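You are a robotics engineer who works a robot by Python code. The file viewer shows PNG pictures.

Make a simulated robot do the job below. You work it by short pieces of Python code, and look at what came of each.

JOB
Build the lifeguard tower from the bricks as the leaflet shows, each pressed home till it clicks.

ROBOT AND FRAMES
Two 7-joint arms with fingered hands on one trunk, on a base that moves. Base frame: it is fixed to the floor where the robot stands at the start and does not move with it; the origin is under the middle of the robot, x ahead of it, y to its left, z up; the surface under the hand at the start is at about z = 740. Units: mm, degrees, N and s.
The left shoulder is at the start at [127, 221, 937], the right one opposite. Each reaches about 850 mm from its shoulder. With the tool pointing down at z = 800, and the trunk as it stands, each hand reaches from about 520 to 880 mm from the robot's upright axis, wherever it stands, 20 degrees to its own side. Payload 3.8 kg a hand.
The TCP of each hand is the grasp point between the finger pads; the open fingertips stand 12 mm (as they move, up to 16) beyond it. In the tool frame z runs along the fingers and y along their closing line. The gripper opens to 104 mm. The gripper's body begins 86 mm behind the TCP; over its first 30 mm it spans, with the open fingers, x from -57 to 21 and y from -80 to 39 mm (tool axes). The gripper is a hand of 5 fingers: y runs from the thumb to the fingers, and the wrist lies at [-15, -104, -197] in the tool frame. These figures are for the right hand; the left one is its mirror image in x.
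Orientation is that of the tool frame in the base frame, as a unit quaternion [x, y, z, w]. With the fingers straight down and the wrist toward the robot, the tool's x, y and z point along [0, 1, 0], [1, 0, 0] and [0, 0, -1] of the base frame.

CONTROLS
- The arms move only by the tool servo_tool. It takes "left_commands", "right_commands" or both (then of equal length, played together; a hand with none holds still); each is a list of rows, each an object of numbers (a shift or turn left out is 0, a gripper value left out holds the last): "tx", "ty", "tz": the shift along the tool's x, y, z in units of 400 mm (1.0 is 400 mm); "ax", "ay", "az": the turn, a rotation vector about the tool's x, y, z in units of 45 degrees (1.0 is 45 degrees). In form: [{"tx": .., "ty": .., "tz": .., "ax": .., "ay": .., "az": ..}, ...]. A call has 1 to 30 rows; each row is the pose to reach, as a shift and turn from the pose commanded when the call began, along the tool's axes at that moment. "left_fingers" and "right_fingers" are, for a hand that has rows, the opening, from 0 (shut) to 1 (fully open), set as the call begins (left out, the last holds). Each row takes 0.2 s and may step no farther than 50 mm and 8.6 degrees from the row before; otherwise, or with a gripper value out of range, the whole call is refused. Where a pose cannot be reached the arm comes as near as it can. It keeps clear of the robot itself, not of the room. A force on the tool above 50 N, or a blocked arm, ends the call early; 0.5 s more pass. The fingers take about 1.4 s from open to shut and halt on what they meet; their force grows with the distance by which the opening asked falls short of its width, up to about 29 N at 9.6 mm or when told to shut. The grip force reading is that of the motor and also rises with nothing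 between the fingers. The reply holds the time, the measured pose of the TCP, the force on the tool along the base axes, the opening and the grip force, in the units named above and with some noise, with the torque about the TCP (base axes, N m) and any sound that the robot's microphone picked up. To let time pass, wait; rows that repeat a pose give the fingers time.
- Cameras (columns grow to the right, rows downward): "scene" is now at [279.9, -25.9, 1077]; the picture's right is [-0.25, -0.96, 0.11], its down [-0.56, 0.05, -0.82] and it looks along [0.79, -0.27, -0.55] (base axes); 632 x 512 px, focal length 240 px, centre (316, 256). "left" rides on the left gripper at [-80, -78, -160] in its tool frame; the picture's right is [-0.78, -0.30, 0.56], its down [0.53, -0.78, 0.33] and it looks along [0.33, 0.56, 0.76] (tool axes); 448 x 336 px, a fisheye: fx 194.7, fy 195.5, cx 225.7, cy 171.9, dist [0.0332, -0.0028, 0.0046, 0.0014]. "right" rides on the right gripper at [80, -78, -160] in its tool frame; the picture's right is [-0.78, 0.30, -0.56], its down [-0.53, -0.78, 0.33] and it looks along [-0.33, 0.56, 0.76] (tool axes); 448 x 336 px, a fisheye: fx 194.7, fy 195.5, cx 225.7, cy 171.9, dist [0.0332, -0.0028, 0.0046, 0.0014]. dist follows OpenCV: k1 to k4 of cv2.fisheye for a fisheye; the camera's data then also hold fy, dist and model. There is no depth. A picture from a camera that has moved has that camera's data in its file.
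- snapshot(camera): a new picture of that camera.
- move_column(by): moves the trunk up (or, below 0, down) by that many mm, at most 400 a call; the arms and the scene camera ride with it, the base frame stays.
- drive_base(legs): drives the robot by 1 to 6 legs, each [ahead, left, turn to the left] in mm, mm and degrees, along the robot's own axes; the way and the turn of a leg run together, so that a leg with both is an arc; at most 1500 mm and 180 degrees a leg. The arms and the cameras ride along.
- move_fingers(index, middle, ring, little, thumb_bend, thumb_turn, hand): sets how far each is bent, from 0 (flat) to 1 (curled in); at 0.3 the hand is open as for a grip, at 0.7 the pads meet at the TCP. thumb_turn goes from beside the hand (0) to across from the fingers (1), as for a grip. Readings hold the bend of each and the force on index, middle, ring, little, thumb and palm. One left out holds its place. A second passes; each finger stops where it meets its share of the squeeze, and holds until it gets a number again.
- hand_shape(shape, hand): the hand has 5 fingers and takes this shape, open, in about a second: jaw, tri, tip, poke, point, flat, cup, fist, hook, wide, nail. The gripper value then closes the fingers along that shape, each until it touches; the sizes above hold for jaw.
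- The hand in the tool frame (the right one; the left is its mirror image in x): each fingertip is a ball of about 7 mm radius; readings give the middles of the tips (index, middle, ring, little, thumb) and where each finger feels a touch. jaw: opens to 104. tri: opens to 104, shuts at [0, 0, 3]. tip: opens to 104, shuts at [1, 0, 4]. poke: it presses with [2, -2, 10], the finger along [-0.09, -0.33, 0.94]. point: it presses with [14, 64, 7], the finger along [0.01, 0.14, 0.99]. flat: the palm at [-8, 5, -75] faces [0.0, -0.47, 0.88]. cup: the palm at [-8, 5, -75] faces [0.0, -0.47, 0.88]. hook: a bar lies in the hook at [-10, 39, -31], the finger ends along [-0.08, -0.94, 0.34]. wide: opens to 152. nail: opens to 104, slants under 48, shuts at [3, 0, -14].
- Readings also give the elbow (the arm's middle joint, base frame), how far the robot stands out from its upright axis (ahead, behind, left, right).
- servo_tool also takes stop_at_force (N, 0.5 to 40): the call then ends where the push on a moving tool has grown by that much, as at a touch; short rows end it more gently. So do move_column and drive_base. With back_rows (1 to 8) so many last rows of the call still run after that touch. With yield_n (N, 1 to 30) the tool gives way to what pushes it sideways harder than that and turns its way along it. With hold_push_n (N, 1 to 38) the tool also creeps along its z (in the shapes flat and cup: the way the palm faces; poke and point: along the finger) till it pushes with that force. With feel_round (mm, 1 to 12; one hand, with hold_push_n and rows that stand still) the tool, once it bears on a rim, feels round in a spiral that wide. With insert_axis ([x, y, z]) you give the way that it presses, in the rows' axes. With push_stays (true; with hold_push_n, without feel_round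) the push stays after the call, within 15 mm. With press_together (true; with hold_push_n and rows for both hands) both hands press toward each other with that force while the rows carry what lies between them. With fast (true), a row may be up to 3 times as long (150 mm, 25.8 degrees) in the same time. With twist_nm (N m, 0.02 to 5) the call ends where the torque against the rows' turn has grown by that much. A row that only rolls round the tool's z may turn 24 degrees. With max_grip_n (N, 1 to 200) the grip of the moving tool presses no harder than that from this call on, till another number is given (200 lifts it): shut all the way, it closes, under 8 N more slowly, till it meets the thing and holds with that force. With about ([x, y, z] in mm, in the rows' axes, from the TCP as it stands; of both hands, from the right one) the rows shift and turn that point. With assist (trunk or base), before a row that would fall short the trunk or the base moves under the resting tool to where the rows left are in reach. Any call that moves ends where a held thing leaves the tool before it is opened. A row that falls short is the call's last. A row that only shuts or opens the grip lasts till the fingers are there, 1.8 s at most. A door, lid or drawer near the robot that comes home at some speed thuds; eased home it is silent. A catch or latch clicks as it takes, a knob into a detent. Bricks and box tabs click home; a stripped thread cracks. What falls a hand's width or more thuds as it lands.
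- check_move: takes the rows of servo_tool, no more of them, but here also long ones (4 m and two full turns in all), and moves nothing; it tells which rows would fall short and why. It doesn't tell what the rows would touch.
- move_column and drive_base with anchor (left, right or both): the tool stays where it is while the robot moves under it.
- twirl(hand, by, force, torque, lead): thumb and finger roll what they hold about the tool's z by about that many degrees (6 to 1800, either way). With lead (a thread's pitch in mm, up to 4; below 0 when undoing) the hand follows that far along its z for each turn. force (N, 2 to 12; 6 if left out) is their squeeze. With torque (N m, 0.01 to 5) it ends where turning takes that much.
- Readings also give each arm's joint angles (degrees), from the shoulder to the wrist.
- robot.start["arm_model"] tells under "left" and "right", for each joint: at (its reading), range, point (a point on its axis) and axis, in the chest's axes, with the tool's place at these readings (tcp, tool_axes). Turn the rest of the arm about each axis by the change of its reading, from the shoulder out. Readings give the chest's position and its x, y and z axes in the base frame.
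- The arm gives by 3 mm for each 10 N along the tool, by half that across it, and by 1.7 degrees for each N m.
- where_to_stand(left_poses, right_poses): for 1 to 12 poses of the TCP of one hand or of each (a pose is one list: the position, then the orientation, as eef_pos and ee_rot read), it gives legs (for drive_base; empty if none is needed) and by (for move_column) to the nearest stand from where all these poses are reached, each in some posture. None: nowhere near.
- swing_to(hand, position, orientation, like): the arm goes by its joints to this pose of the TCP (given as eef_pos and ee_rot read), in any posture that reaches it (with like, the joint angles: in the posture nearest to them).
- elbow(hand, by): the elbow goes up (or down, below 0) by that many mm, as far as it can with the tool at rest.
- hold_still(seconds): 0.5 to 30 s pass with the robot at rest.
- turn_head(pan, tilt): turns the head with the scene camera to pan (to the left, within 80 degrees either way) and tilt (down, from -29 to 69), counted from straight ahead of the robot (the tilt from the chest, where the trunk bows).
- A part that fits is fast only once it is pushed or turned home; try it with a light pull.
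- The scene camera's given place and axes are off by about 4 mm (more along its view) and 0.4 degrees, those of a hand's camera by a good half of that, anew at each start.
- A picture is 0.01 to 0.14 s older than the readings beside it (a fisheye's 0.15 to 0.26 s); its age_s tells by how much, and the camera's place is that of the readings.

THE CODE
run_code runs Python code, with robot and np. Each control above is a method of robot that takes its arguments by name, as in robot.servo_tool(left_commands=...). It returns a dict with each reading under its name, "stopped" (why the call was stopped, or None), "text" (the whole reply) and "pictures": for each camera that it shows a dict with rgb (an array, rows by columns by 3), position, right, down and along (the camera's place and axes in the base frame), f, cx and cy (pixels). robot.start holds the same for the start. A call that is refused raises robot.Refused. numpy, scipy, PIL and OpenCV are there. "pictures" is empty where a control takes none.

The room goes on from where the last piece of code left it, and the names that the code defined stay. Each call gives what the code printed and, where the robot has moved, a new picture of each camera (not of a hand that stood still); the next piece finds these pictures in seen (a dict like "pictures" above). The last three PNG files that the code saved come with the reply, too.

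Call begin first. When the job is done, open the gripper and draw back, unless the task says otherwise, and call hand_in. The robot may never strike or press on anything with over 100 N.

Request:
begin()

```text
The code runs in /workdir/runs/start0.
t: 0.0
left_eef_pos: [571.4, 140.5, 1052.4]
left_ee_rot: [0.707, 0.707, 0.001, -0.001]
left_contact_force: [-0.1, 0.7, 0.4]
left_moment: [-0.01, 0.03, 0.01]
left_finger_gap: 103.8
left_grip_force: 0.1
left_shape: jaw
left_bend: [0.3, 0.3, 0.3, 0.3, 0.3, 0.97]
left_finger forces: [0.0, 0.0, 0.1, 0.0, 0.0, 0.1]
left_fingertips: [[-6.9, 58.1, 3.1], [10.9, 59.1, 3.1], [27.5, 60.2, 0.4], [42.8, 57.2, -19.1], [0.5, -58.5, 3.1]]
left_joint angles: [127.8, 33.9, -51.0, 94.2, 70.4, -115.2, 49.2]
left_elbow: [370.1, 360.1, 1012.3]
right_eef_pos: [425.2, -261.0, 993.2]
right_ee_rot: [0.708, 0.707, 0.0, 0.001]
right_contact_force: [0.2, 0.3, 0.8]
right_moment: [-0.01, 0.03, 0.0]
right_finger_gap: 103.7
right_grip_force: 0.0
right_shape: jaw
right_bend: [0.3, 0.3, 0.3, 0.3, 0.3, 0.97]
right_finger forces: [0.0, 0.0, 0.0, 0.0, 0.1, 0.1]
right_fingertips: [[5.7, 57.8, 2.6], [-11.7, 58.9, 3.6], [-28.6, 58.7, -0.7], [-42.6, 57.4, -18.5], [0.0, -59.2, 2.3]]
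right_joint angles: [44.3, 109.7, 28.2, 128.5, 110.8, -85.9, 45.5]
right_elbow: [113.7, -491.2, 1047.3]
trunk travel left (down, up): [-50.0, 406.0]
robot x, y, heading: [1.7, 0.5, -0.0]
stands out: [647.0, 316.0, 444.0, 568.0]
chest position: [90.6, 1.3, 953.6]
chest axes: [[0.9097, 0.0, -0.4153], [0.0, 1.0, 0.0], [0.4153, 0.0, 0.9097]]
head pan, tilt: [-15.9, 10.2]
at 0 s; pictures: scene, right, left
```

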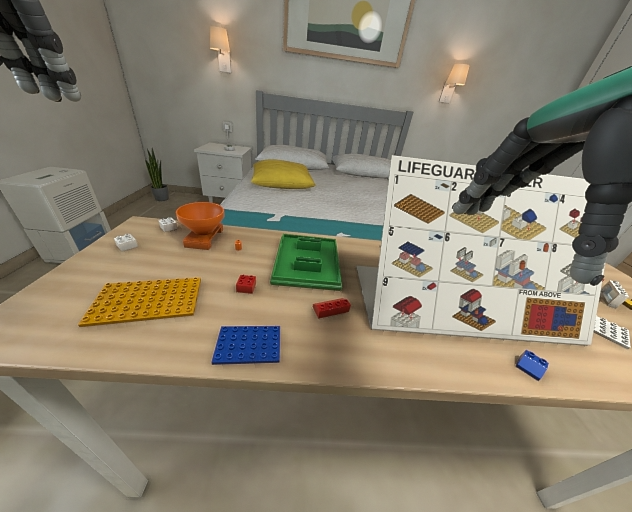

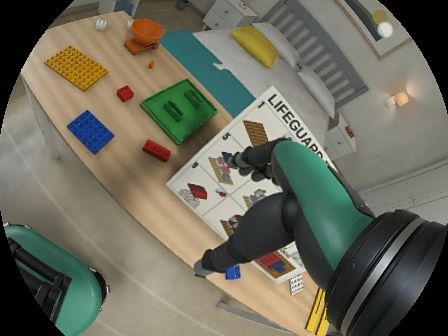

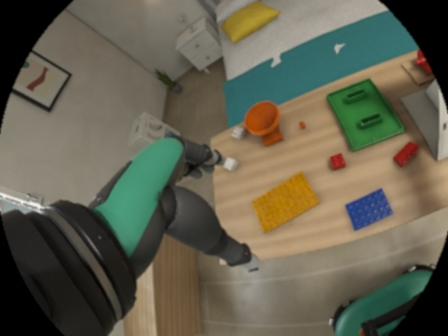

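```python
import os
print(robot.start.keys())
for k,v in robot.start['pictures'].items():
    print(k,{a:(b if a!='rgb' else b.shape) for a,b in v.items()})
print(robot.start['arm_model'])
from PIL import Image
im=Image.fromarray(robot.start['pictures']['scene']['rgb'])
im.resize((1896,1536),Image.LANCZOS).save('s0.png')
print(os.getcwd(), os.listdir('.'))
```

```text
dict_keys(['stopped', 'text', 't', 'left_eef_pos', 'left_ee_rot', 'left_contact_force', 'left_moment', 'left_finger_gap', 'left_grip_force', 'left_shape', 'left_bend', 'left_finger forces', 'left_fingertips', 'left_joint angles', 'left_elbow', 'right_eef_pos', 'right_ee_rot', 'right_contact_force', 'right_moment', 'right_finger_gap', 'right_grip_force', 'right_shape', 'right_bend', 'right_finger forces', 'right_fingertips', 'right_joint angles', 'right_elbow', 'trunk travel left (down, up)', 'robot x, y, heading', 'stands out', 'chest position', 'chest axes', 'head pan, tilt', 'pictures', 'arm_model'])
scene {'position': array([ 279.9,  -25.9, 1077. ]), 'right': array([-0.2498, -0.9616,  0.114 ]), 'down': array([-0.563 ,  0.0484, -0.825 ]), 'along': array([ 0.7878, -0.2703, -0.5535]), 'f': 240.3, 'cx': 316.0, 'cy': 256.0, 'age_s': 0.051, 'rgb': (512, 632, 3)}
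right {'position': array([ 348. , -180.3, 1150.9]), 'right': array([ 0.2951, -0.7766,  0.5567]), 'down': array([-0.7772, -0.5339, -0.3329]), 'along': array([ 0.5558, -0.3344, -0.7611]), 'f': 194.7, 'cx': 225.7, 'cy': 171.9, 'fy': 195.5, 'dist': array([ 0.0332, -0.0028,  0.0046,  0.0014]), 'model': 'fisheye', 'age_s': 0.209, 'rgb': (336, 448, 3)}
left {'position': array([ 494.4,   59.4, 1211.5]), 'right': array([-0.2949, -0.776 , -0.5575]), 'down': array([-0.7771,  0.5344, -0.3326]), 'along': array([ 0.556 ,  0.3352, -0.7606]), 'f': 194.7, 'cx': 225.7, 'cy': 171.9, 'fy': 195.5, 'dist': array([ 0.0332, -0.0028,  0.0046,  0.0014]), 'model': 'fisheye', 'age_s': 0.218, 'rgb': (336, 448, 3)}
{'left': {'at': [127.77, 33.87, -51.0, 94.23, 70.38, -115.17, 49.17], 'range': [[-66.0, 170.0], [-23.0, 147.0], [-147.0, 147.0], [2.0, 144.0], [-164.0, 164.0], [-115.0, 115.0], [-172.0, 172.0]], 'point': [[39.6, 152.1, 0.1], [39.6, 221.1, 0.1], [97.1, 270.0, 44.7], [229.9, 364.8, 171.3], [239.6, 308.0, 263.8], [219.1, 155.3, 425.1], [267.5, 155.3, 398.9]], 'axis': [[0.0, -1.0, 0.0], [-0.6127, 0.0, 0.7903], [-0.6562, -0.5573, -0.5087], [0.7533, -0.5225, -0.3993], [0.0916, 0.6847, -0.7231], [-0.3604, -0.6541, -0.665], [-0.8791, -0.0002, 0.4766]], 'slides': [False, False, False, False, False, False, False], 'tcp': [396.1, 140.3, 289.0], 'tool_axes': [[-0.0003, 1.0, -0.0002], [0.9097, 0.0003, 0.4153], [0.4153, 0.0, -0.9097]]}, 'right': {'at': [44.33, 109.67, 28.16, 128.55, 110.77, -85.86, 45.48], 'range': [[-66.0, 170.0], [-23.0, 147.0], [-147.0, 147.0], [2.0, 144.0], [-164.0, 164.0], [-115.0, 115.0], [-172.0, 172.0]], 'point': [[39.6, -152.0, 0.1], [39.6, -221.1, 0.1], [19.0, -303.6, 21.2], [-19.7, -491.3, 98.1], [22.4, -435.6, 181.8], [110.9, -277.0, 311.3], [159.2, -277.0, 285.1]], 'axis':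 [[0.0, -1.0, 0.0], [-0.7151, 0.0, -0.6991], [-0.2353, -0.9416, 0.2407], [-0.9178, 0.2968, 0.2637], [0.3967, 0.711, 0.5806], [0.3397, -0.7013, 0.6267], [0.8792, 0.0001, -0.4765]], 'slides': [False, False, False, False, False, False, False], 'tcp': [287.8, -262.0, 175.2], 'tool_axes': [[0.0, 1.0, 0.0001], [0.9096, 0.0, 0.4154], [0.4154, 0.0001, -0.9096]]}}
/workdir/runs/start0 ['now.json', '.link', 's0.png', '.new', '.mark', '.shown', 'printed.txt', 'pics']
at 0 s; pictures: s0.png
```

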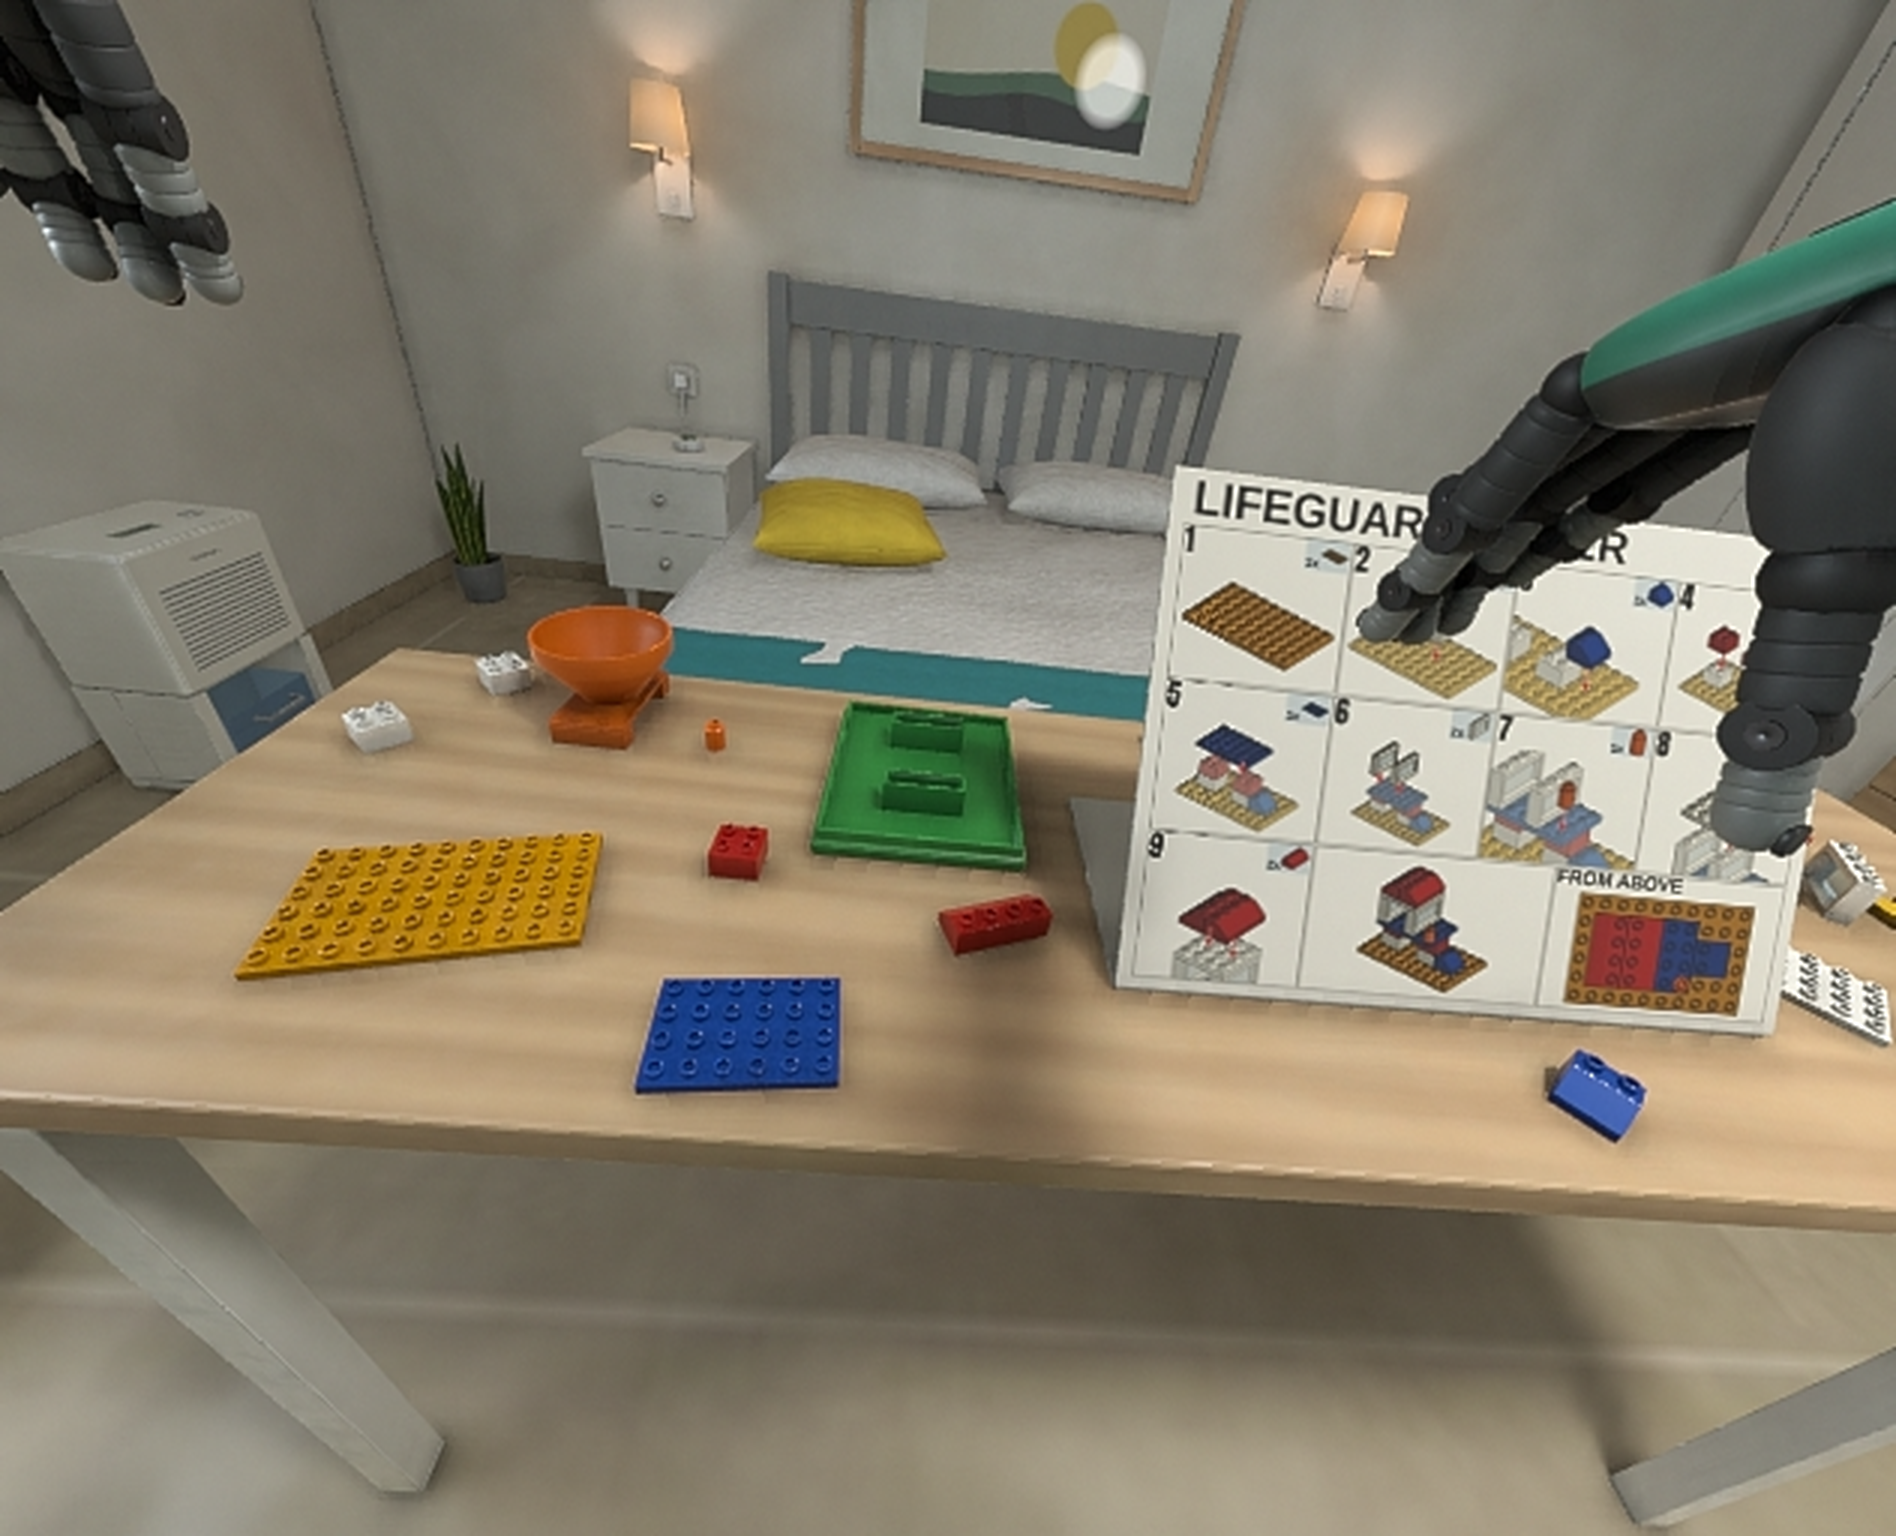

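```python
helpers = r'''
import numpy as np, cv2, time
from PIL import Image, ImageDraw
from scipy.spatial.transform import Rotation as Rot
np.set_printoptions(precision=2,suppress=True,linewidth=160)
def camR(p): return np.array([p['right'],p['down'],p['along']],float)  # rows
def rays(p,uv):
    uv=np.atleast_2d(np.array(uv,float))
    fx=p['f']; fy=p.get('fy',fx)
    x=(uv[:,0]-p['cx'])/fx; y=(uv[:,1]-p['cy'])/fy
    if p.get('model')=='fisheye':
        k=p['dist']; td=np.hypot(x,y); t=td.copy()
        for i in range(12):
            t2=t*t
            f=t*(1+k[0]*t2+k[1]*t2**2+k[2]*t2**3+k[3]*t2**4)-td
            df=1+3*k[0]*t2+5*k[1]*t2**2+7*k[2]*t2**3+9*k[3]*t2**4
            t=t-f/df
        s=np.sin(t)/np.maximum(td,1e-9)
        d=np.stack([x*s,y*s,np.cos(t)],1)
    else:
        d=np.stack([x,y,np.ones_like(x)],1); d/=np.linalg.norm(d,axis=1,keepdims=True)
    return d@camR(p)
def bp(p,uv,z=740.):
    d=rays(p,uv); o=np.array(p['position'],float)
    t=(z-o[2])/d[:,2]
    return o+d*t[:,None]
def proj(p,P):
    P=np.atleast_2d(np.array(P,float))
    c=(P-np.array(p['position'],float))@camR(p).T
    fx=p['f']; fy=p.get('fy',fx)
    if p.get('model')=='fisheye':
        k=p['dist']; r=np.hypot(c[:,0],c[:,1]); t=np.arctan2(r,c[:,2]); t2=t*t
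        td=t*(1+k[0]*t2+k[1]*t2**2+k[2]*t2**3+k[3]*t2**4)
        s=td/np.maximum(r,1e-9)
        return np.stack([c[:,0]*s*fx+p['cx'],c[:,1]*s*fy+p['cy']],1)
    z=np.where(c[:,2]>1e-3,c[:,2],1e-3)
    return np.stack([c[:,0]/z*fx+p['cx'],c[:,1]/z*fy+p['cy']],1)
def planeview(p,o,ex,ey,w,h,s,interp=cv2.INTER_CUBIC):
    # picture of plane: pixel (i,j) -> o+ex*i/s+ey*j/s
    I,J=np.meshgrid(np.arange(int(w*s)),np.arange(int(h*s)))
    P=np.array(o,float)+I.reshape(-1,1)/s*np.array(ex,float)+J.reshape(-1,1)/s*np.array(ey,float)
    uv=proj(p,P).astype(np.float32).reshape(I.shape+(2,))
    return cv2.remap(p['rgb'],uv[...,0],uv[...,1],interp)
def topview(p,cx,cy,z,w=200,h=200,s=4,grid=None):
    # up = +x, left = +y
    im=planeview(p,[cx+h/2,cy+w/2,z],[0,-1,0],[-1,0,0],w,h,s)
    if grid:
        im=im.copy(); ov=im.copy()
        for x in np.arange(np.ceil((cx-h/2)/grid)*grid,cx+h/2,grid):
            j=int(round((cx+h/2-x)*s)); cv2.line(ov,(0,j),(im.shape[1],j),(0,255,255),1); cv2.putText(im,'%d'%x,(2,j-2),0,0.4,(0,0,0),1);cv2.putText(ov,'%d'%x,(2,j-2),0,0.4,(0,0,0),1)
        for y in np.arange(np.ceil((cy-w/2)/grid)*grid,cy+w/2,grid):
            i=int(round((cy+w/2-y)*s)); cv2.line(ov,(i,0),(i,im.shape[0]),(0,255,255),1); cv2.putText(im,'%d'%y,(i+2,12),0,0.4,(0,0,0),1);cv2.putText(ov,'%d'%y,(i+2,12),0,0.4,(0,0,0),1)
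        im=cv2.addWeighted(im,0.7,ov,0.3,0)
    return im
def save(im,name,s=1):
    im=Image.fromarray(np.ascontiguousarray(im))
    if s!=1: im=im.resize((int(im.width*s),int(im.height*s)),Image.LANCZOS)
    im.save(name)
def crop(p,u0,v0,u1,v1,s=4):
    im=p['rgb'] if isinstance(p,dict) else p
    return cv2.resize(im[v0:v1,u0:u1],None,fx=s,fy=s,interpolation=cv2.INTER_CUBIC)
'''
open('helpers.py','w').write(helpers); exec(helpers)
p=robot.start['pictures']['scene']
for n,uv in dict(yA=(79,326),yB=(194,315),yC=(201,279),yD=(104,284),bA=(212,364),bB=(280,362),bC=(280,327),bD=(221,327),lf0=(372,329),lf1=(592,345),te0=(0,365),te1=(631,400),tb0=(133,216),tb1=(380,241),slope=(533,370),red=(245,290),rs=(332,314),w1=(126,247),w2=(168,229),o=(238,249)).items():
    print(n,bp(p,uv)[0])
save(topview(p,600,-100,740,w=1300,h=600,s=1.4,grid=100),'t0.png')
```

```text
yA [603.48 231.5  740.  ]
yB [601.35  69.24 740.  ]
yC [698.54  69.52 740.  ]
yD [703.32 236.3  740.  ]
bA [502.42  32.12 740.  ]
bB [487.93 -63.73 740.  ]
bC [552.57 -72.22 740.  ]
bD [568.04  23.77 740.  ]
lf0 [ 521.98 -233.8   740.  ]
lf1 [ 415.22 -653.89  740.  ]
te0 [549.13 291.88 740.  ]
te1 [ 326.02 -589.22  740.  ]
tb0 [997.97 278.24 740.  ]
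tb1 [ 820.38 -404.19  740.  ]
slope [ 398.03 -472.48  740.  ]
red [654.26 -16.01 740.  ]
rs [ 567.25 -171.84  740.  ]
w1 [833.41 242.61 740.  ]
w2 [917.65 174.97 740.  ]
o [806.57  -1.85 740.  ]
at 0 s; pictures: t0.png
```

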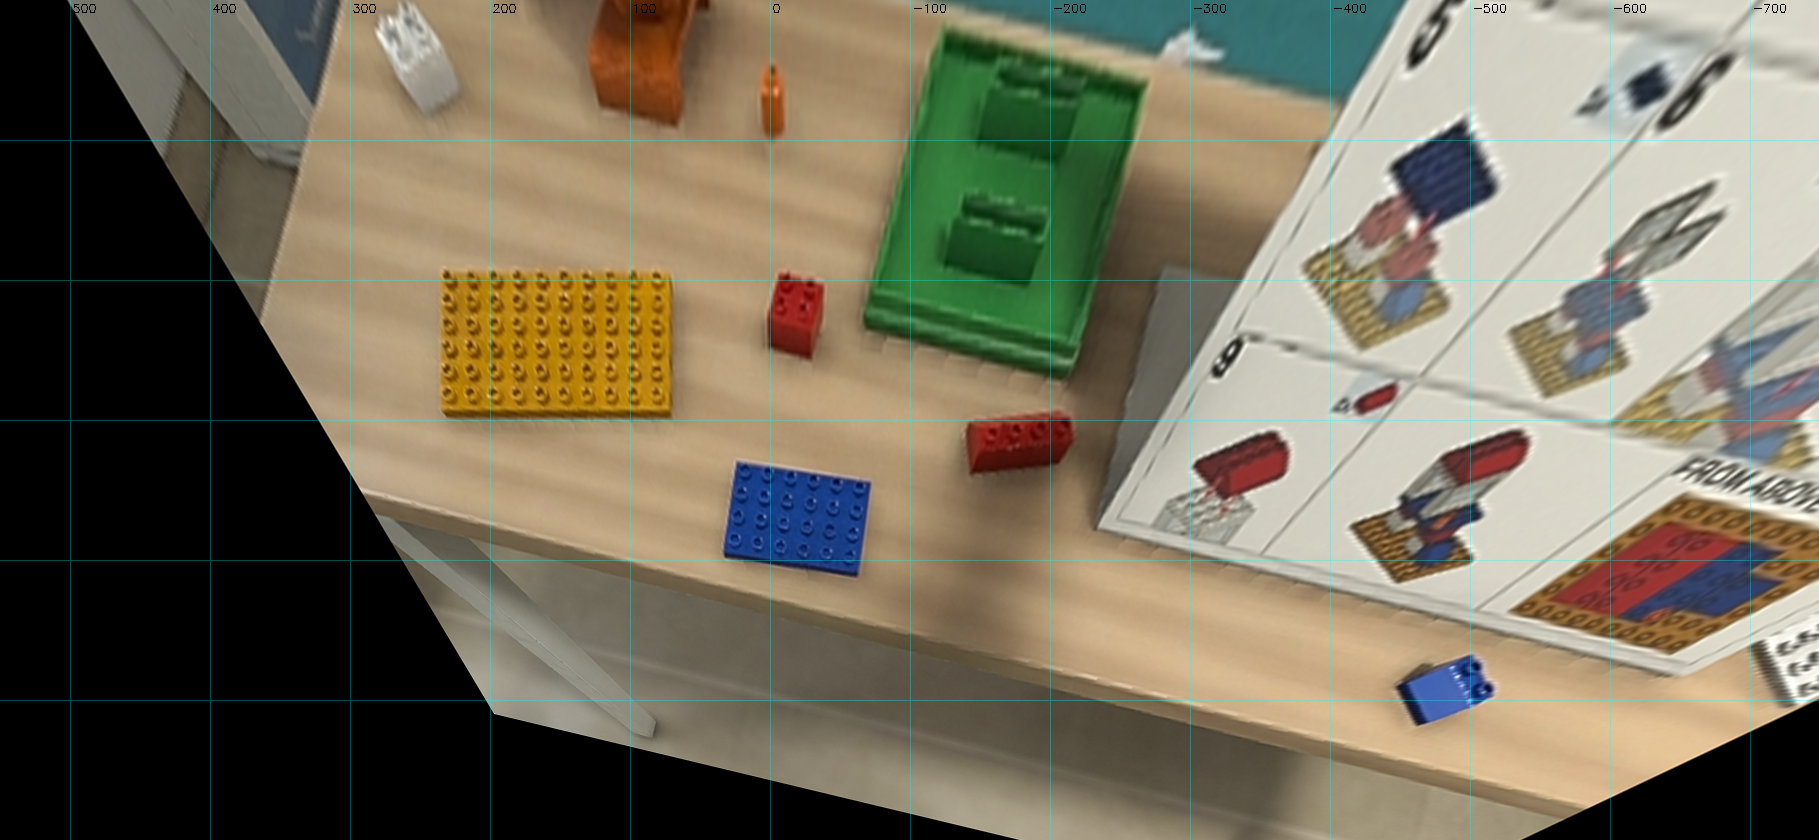

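```python
helpers2 = r'''
S={'r':robot.start}
def upd(r):
    if 'right_eef_pos' in r: S['r']=r
    return r
def pose(h):
    r=S['r']; return np.array(r[h+'_eef_pos'],float), Rot.from_quat(r[h+'_ee_rot']).as_matrix()
def Rdown(yaw=0,tilt=0,roll=0):
    # tool down, y (thumb->fingers) pointing at azimuth yaw; tilt: about tool x ; roll: about tool y
    R0=np.array([[0,1,0],[1,0,0],[0,0,-1]],float).T
    return Rot.from_euler('z',yaw,degrees=True).as_matrix()@R0@Rot.from_euler('XY',[tilt,roll],degrees=True).as_matrix()
def mkrow(t,rv):
    return dict(tx=float(t[0]/400),ty=float(t[1]/400),tz=float(t[2]/400),ax=float(np.degrees(rv[0])/45),ay=float(np.degrees(rv[1])/45),az=float(np.degrees(rv[2])/45))
def rows_to(h,P,R=None,step=30,astep=6,n=None,frm=None):
    p0,R0=pose(h) if frm is None else frm
    if R is None: R=R0
    t=R0.T@(np.array(P,float)-p0); rv=Rot.from_matrix(R0.T@R).as_rotvec()
    if n is None: n=int(max(1,np.ceil(np.linalg.norm(t)/step),np.ceil(np.degrees(np.linalg.norm(rv))/astep)))
    return [mkrow(t*(i+1)/n,rv*(i+1)/n) for i in range(n)]
def brief(r,h):
    P=np.array(r[h+'_eef_pos']);R=Rot.from_quat(r[h+'_ee_rot']).as_matrix()
    yaw=np.degrees(np.arctan2(R[1,1],R[0,1]))
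    first=r['text'].split('\nt:')[0] if not r['text'].startswith('t:') else ''
    extra=[l for l in r['text'].split('\n') if not (l.startswith(('left_','right_','t:','trunk travel','robot x','stands out','chest ','head pan')))]
    print('t=%.1f'%r['t'],h,'P',P,'yaw %.1f'%yaw,'z',np.round(R[:,2],3),'F',r[h+'_contact_force'],'M',r[h+'_moment'],'gap',r[h+'_finger_gap'],'gf',r[h+'_grip_force'],'| stop:',r['stopped'],'|',extra)
def servo(h,rows,fingers=None,quiet=False,**kw):
    a={h+'_commands':rows}
    if fingers is not None: a[h+'_fingers']=float(fingers)
    r=upd(robot.servo_tool(**a,**kw))
    if not quiet: brief(r,h)
    return r
def move(h,P,R=None,fingers=None,step=30,astep=6,n=None,quiet=False,**kw):
    for it in range(4):
        rows=rows_to(h,P,R,step,astep,n)
        r=servo(h,rows[:30],fingers,quiet,**kw)
        if len(rows)<=30 or r['stopped']: break
    return r
def rel(h,d,**kw):
    return move(h,pose(h)[0]+np.array(d,float),**kw)
def check(h,P,R=None,n=4):
    r=robot.check_move(**{h+'_commands':rows_to(h,P,R,n=n)}); return r['text']
def snap(c):
    r=robot.snapshot(camera=c); upd(r); return r['pictures'][c]
def q(R): return [float(x) for x in Rot.from_matrix(R).as_quat()]
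'''
open('helpers2.py','w').write(helpers2); exec(helpers2)
print(check('right',[430,-330,1150],Rdown(0)))
print(check('right',[400,-300,1200],Rdown(0)))
```

```text
every row is in reach
right fingertips at the last pose, as now bent (base frame): [[488.0, -325.0, 1146.0], [489.0, -342.0, 1145.0], [489.0, -359.0, 1149.0], [487.0, -374.0, 1168.0], [371.0, -331.0, 1148.0]]
every row is in reach
right fingertips at the last pose, as now bent (base frame): [[458.0, -295.0, 1197.0], [459.0, -312.0, 1195.0], [459.0, -329.0, 1199.0], [457.0, -344.0, 1218.0], [341.0, -301.0, 1198.0]]
at 0 s; pictures: scene
```

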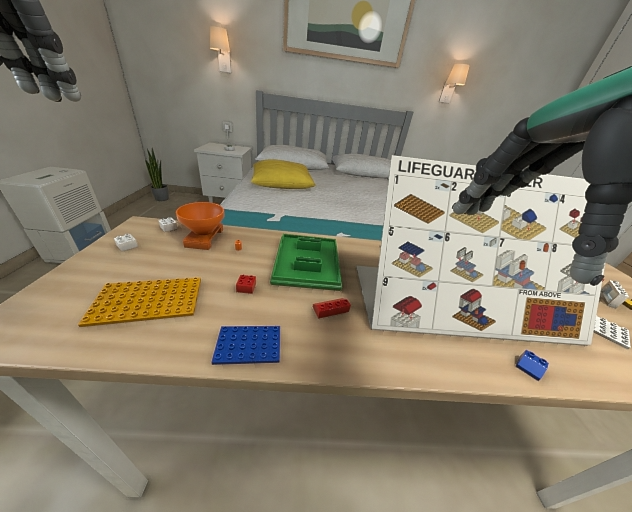

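```python
r=move('right',[430,-330,1170],Rdown(0))
r=upd(robot.turn_head(pan=-50,tilt=10))
p=snap('scene'); P1=p
print({a:b for a,b in p.items() if a!='rgb'})
save(p['rgb'],'s1.png',3)
```

```text
t=1.9 right P [ 429.6 -329.4 1166.8] yaw -0.0 z [-0. -0. -1.] F [0.7, 0.2, 0.2] M [-0.01, 0.0, 0.02] gap 103.7 gf 0.1 | stop: None | ["right joints allow a turn about the tool's z of: [60.0, -80.0]"]
{'position': array([ 252.6,  -72.3, 1089.8]), 'right': array([-0.7 , -0.64,  0.32]), 'down': array([-0.51,  0.13, -0.85]), 'along': array([ 0.5 , -0.76, -0.42]), 'f': 240.3, 'cx': 316.0, 'cy': 256.0, 'age_s': 0.051}
at 3 s; pictures: scene, right, s1.png
```

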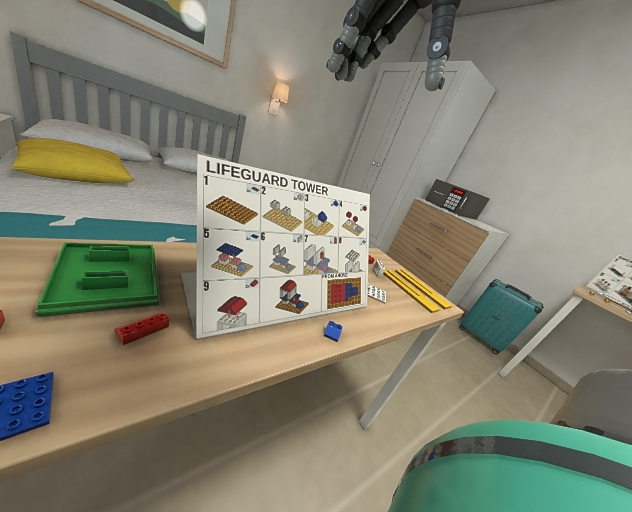

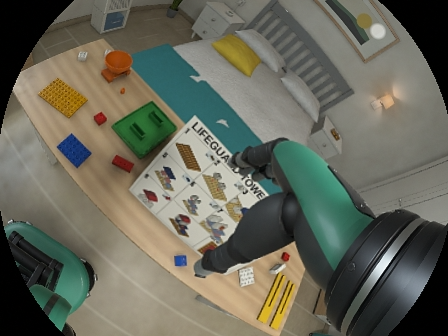

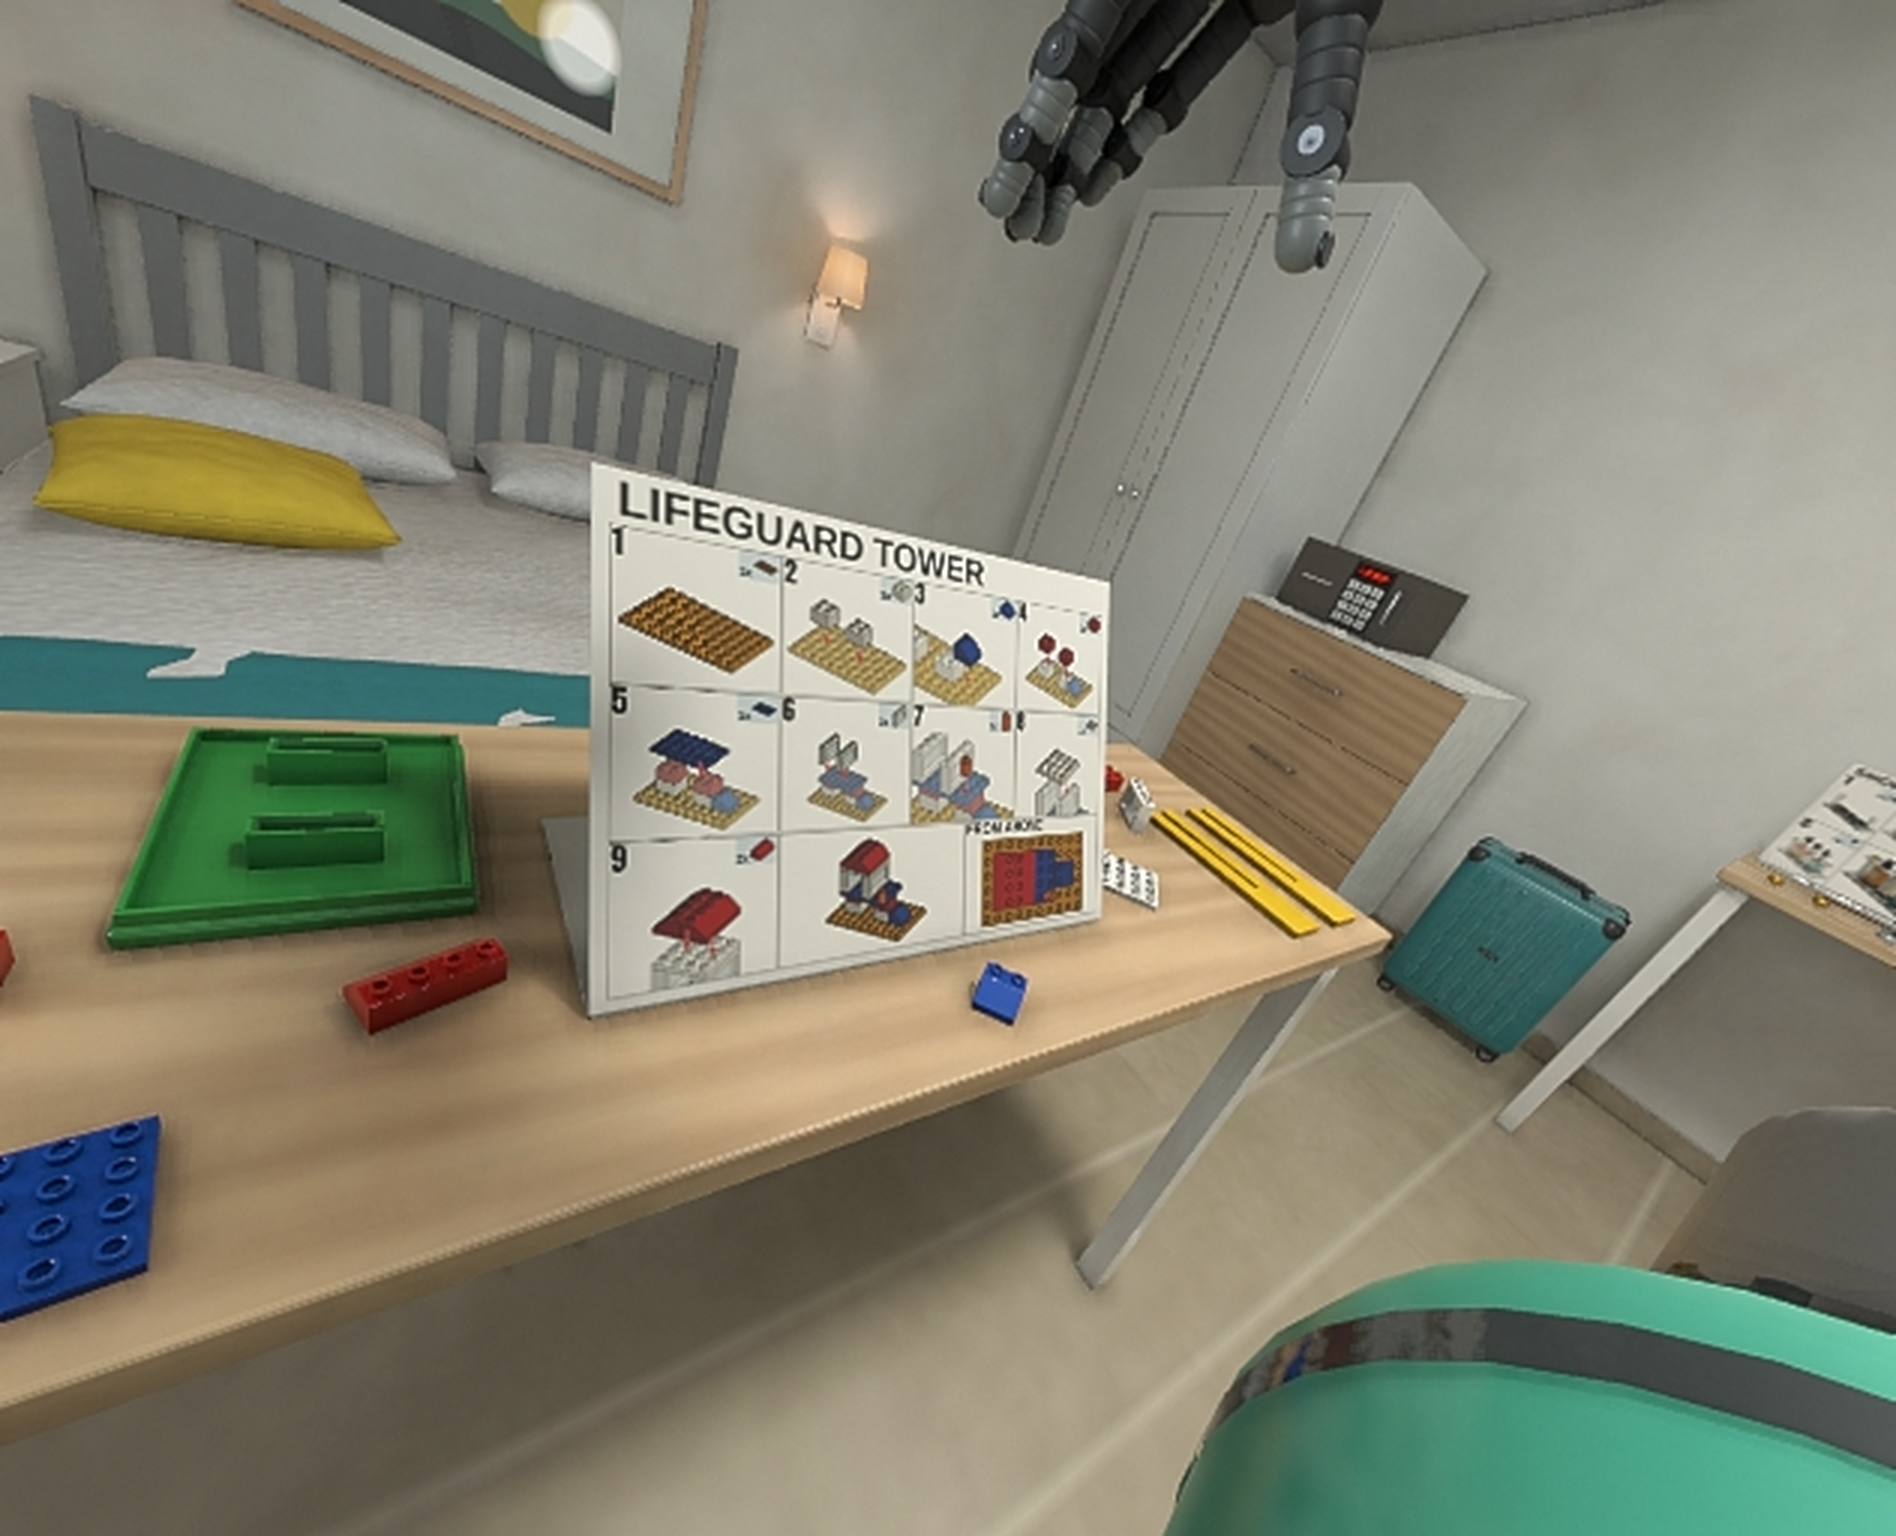

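```python
print(check('left',[430,330,1170],Rdown(0)))
r=move('left',[430,330,1170],Rdown(0))
r=upd(robot.drive_base(legs=[[0,0,-14.2],[0,-316,0]]))
print(r['text'])
r=upd(robot.turn_head(pan=0,tilt=10))
p=snap('scene'); P2=p
save(p['rgb'],'s1.png',3)
```

```text
left hand would fall short: row 4 (row 4: joint 1, 6 at its end (1 is at the shoulder); short by 30.0 mm and 0.0 degrees; another posture of the arm reaches the last pose; with assist the robot looks for a place from which the rows are in reach)
left fingertips at the last pose, as now bent (base frame): [[488.0, 324.0, 1165.0], [489.0, 341.0, 1164.0], [490.0, 358.0, 1168.0], [487.0, 373.0, 1187.0], [371.0, 330.0, 1166.0]]
t=5.7 left P [ 446.   310.5 1154.6] yaw 0.0 z [ 0. -0. -1.] F [0.4, 0.2, 0.3] M [-0.01, 0.0, 0.0] gap 103.8 gf 0.1 | stop: None | ['left hand out of reach, approached as far as the arm can: row 9 (row 9: joint 1, 6 at its end (1 is at the shoulder); short by 29.0 mm and 0.0 degrees)', "left joints allow a turn about the tool's z of: [70.0, 0.0]"]
t: 9.1
left_eef_pos: [430.8, -108.2, 1153.5]
left_ee_rot: [0.786, 0.619, 0.0, 0.002]
left_contact_force: [-0.5, -0.6, 0.2]
left_moment: [0.03, -0.01, 0.04]
left_finger_gap: 103.8
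left_grip_force: 0.1
left_shape: jaw
left_bend: [0.3, 0.3, 0.3, 0.3, 0.3, 0.97]
left_finger forces: [0.1, 0.0, 0.0, 0.0, 0.1, 0.1]
left_fingertips: [[-6.9, 58.1, 3.1], [10.9, 59.1, 3.1], [27.5, 60.2, 0.4], [42.8, 57.2, -19.1], [0.5, -58.5, 3.1]]
left_joint angles: [168.3, 60.9, -78.8, 90.9, 99.6, -115.5, 33.1]
left_elbow: [247.1, 88.8, 1075.9]
right_eef_pos: [265.4, -729.3, 1167.2]
right_ee_rot: [0.786, 0.619, 0.001, -0.002]
right_contact_force: [-0.1, -0.7, 0.4]
right_moment: [0.02, -0.03, -0.02]
right_finger_gap: 103.7
right_grip_force: 0.0
right_shape: jaw
right_bend: [0.3, 0.3, 0.3, 0.3, 0.3, 0.97]
right_finger forces: [0.0, 0.0, 0.1, 0.0, 0.0, 0.0]
right_fingertips: [[5.7, 57.8, 2.6], [-11.7, 58.9, 3.6], [-28.6, 58.7, -0.7], [-42.6, 57.4, -18.5], [0.0, -59.2, 2.3]]
right_joint angles: [35.8, 128.3, 38.2, 88.0, 124.0, -96.8, 21.0]
right_elbow: [-69.9, -755.1, 1133.8]
trunk travel left (down, up): [-51.0, 405.0]
robot x, y, heading: [-77.2, -308.7, -13.7]
stands out: [522.0, 344.0, 530.0, 516.0]
chest position: [12.5, -327.7, 955.1]
chest axes: [[0.8854, -0.2131, -0.4131], [0.2344, 0.9722, 0.0009], [0.4014, -0.0976, 0.9107]]
head pan, tilt: [-50.1, 9.9]
at 11 s; pictures: scene, right, left, s1.png
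```

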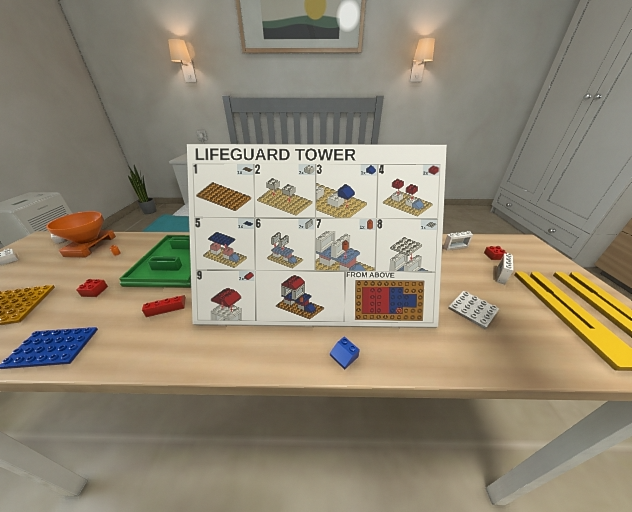

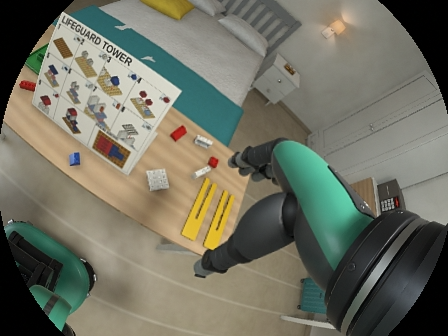

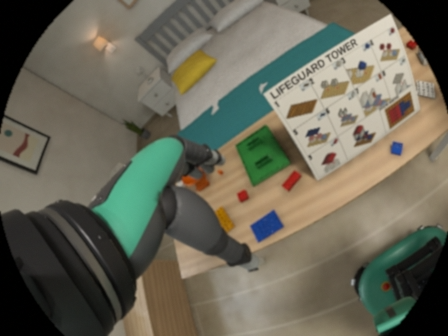

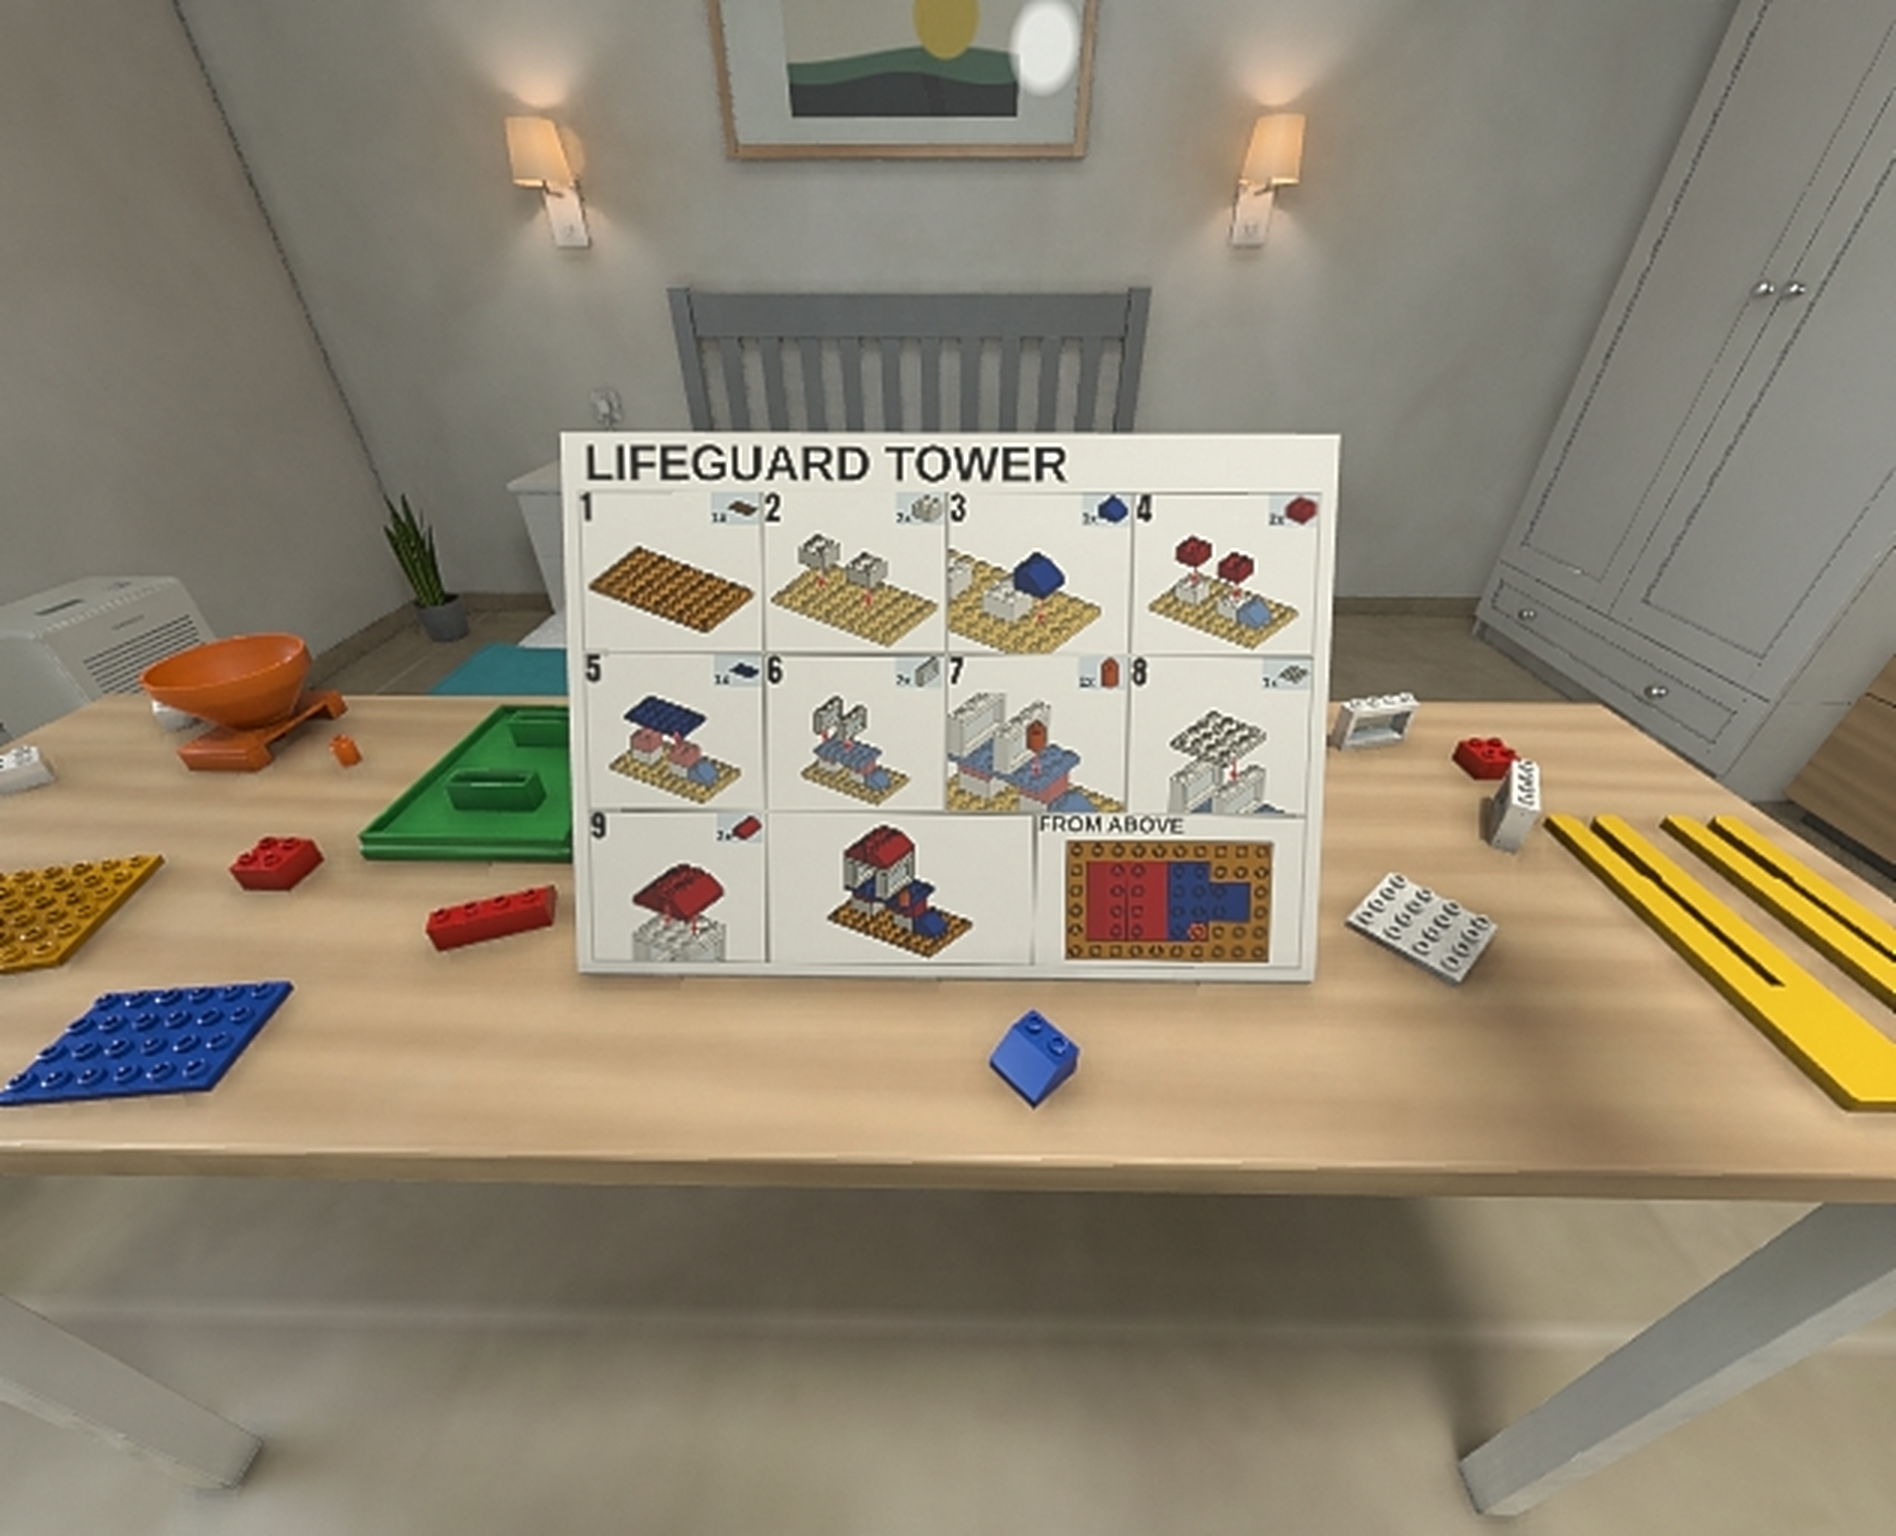

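```python
def tri(obs):
    A=np.zeros((3,3));b=np.zeros(3)
    for p,uv in obs:
        d=rays(p,uv)[0];o=np.array(p['position'],float);M=np.eye(3)-np.outer(d,d);A+=M;b+=M@o
    X=np.linalg.solve(A,b)
    return X,[np.round(proj(p,X)[0]-uv,1) for p,uv in obs]
P0=robot.start['pictures']['scene']
LTL=tri([(P1,(197,154)),(P2,(186.6,144)),(P0,(392,155))]);print(LTL)
LTR=tri([(P1,(370,193.5)),(P2,(446.6,144.6))]);print(LTR)
LBL=tri([(P1,(196,338)),(P2,(192.3,323.6)),(P0,(371.6,328))]);print(LBL)
LBR=tri([(P1,(366.6,306.3)),(P2,(438,326)),(P0,(591.3,344))]);print(LBR)
r=upd(robot.drive_base(legs=[[130,0,0]]))
print(r['stopped'],r['robot x, y, heading'])
r=upd(robot.turn_head(pan=0,tilt=5))
p=snap('scene'); P3=p
save(p['rgb'],'s1.png',3)
```

```text
(array([ 664.73, -265.68, 1007.  ]), [array([ 1.7, -0.2]), array([-0.2,  0.3]), array([-1.3,  0.3])])
(array([ 564.46, -679.39, 1007.04]), [array([-0.1,  0.1]), array([ 0.1, -0.2])])
(array([ 519.83, -228.15,  746.53]), [array([ 1.4, -0.1]), array([-0.1, -0.2]), array([-1., -0.])])
(array([ 415.22, -638.74,  745.6 ]), [array([ 1.1, -0.7]), array([-0.2,  0.2]), array([-2.3,  0.4])])
None [55.1, -338.1, -13.6]
at 13 s; pictures: scene, right, left, s1.png
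```

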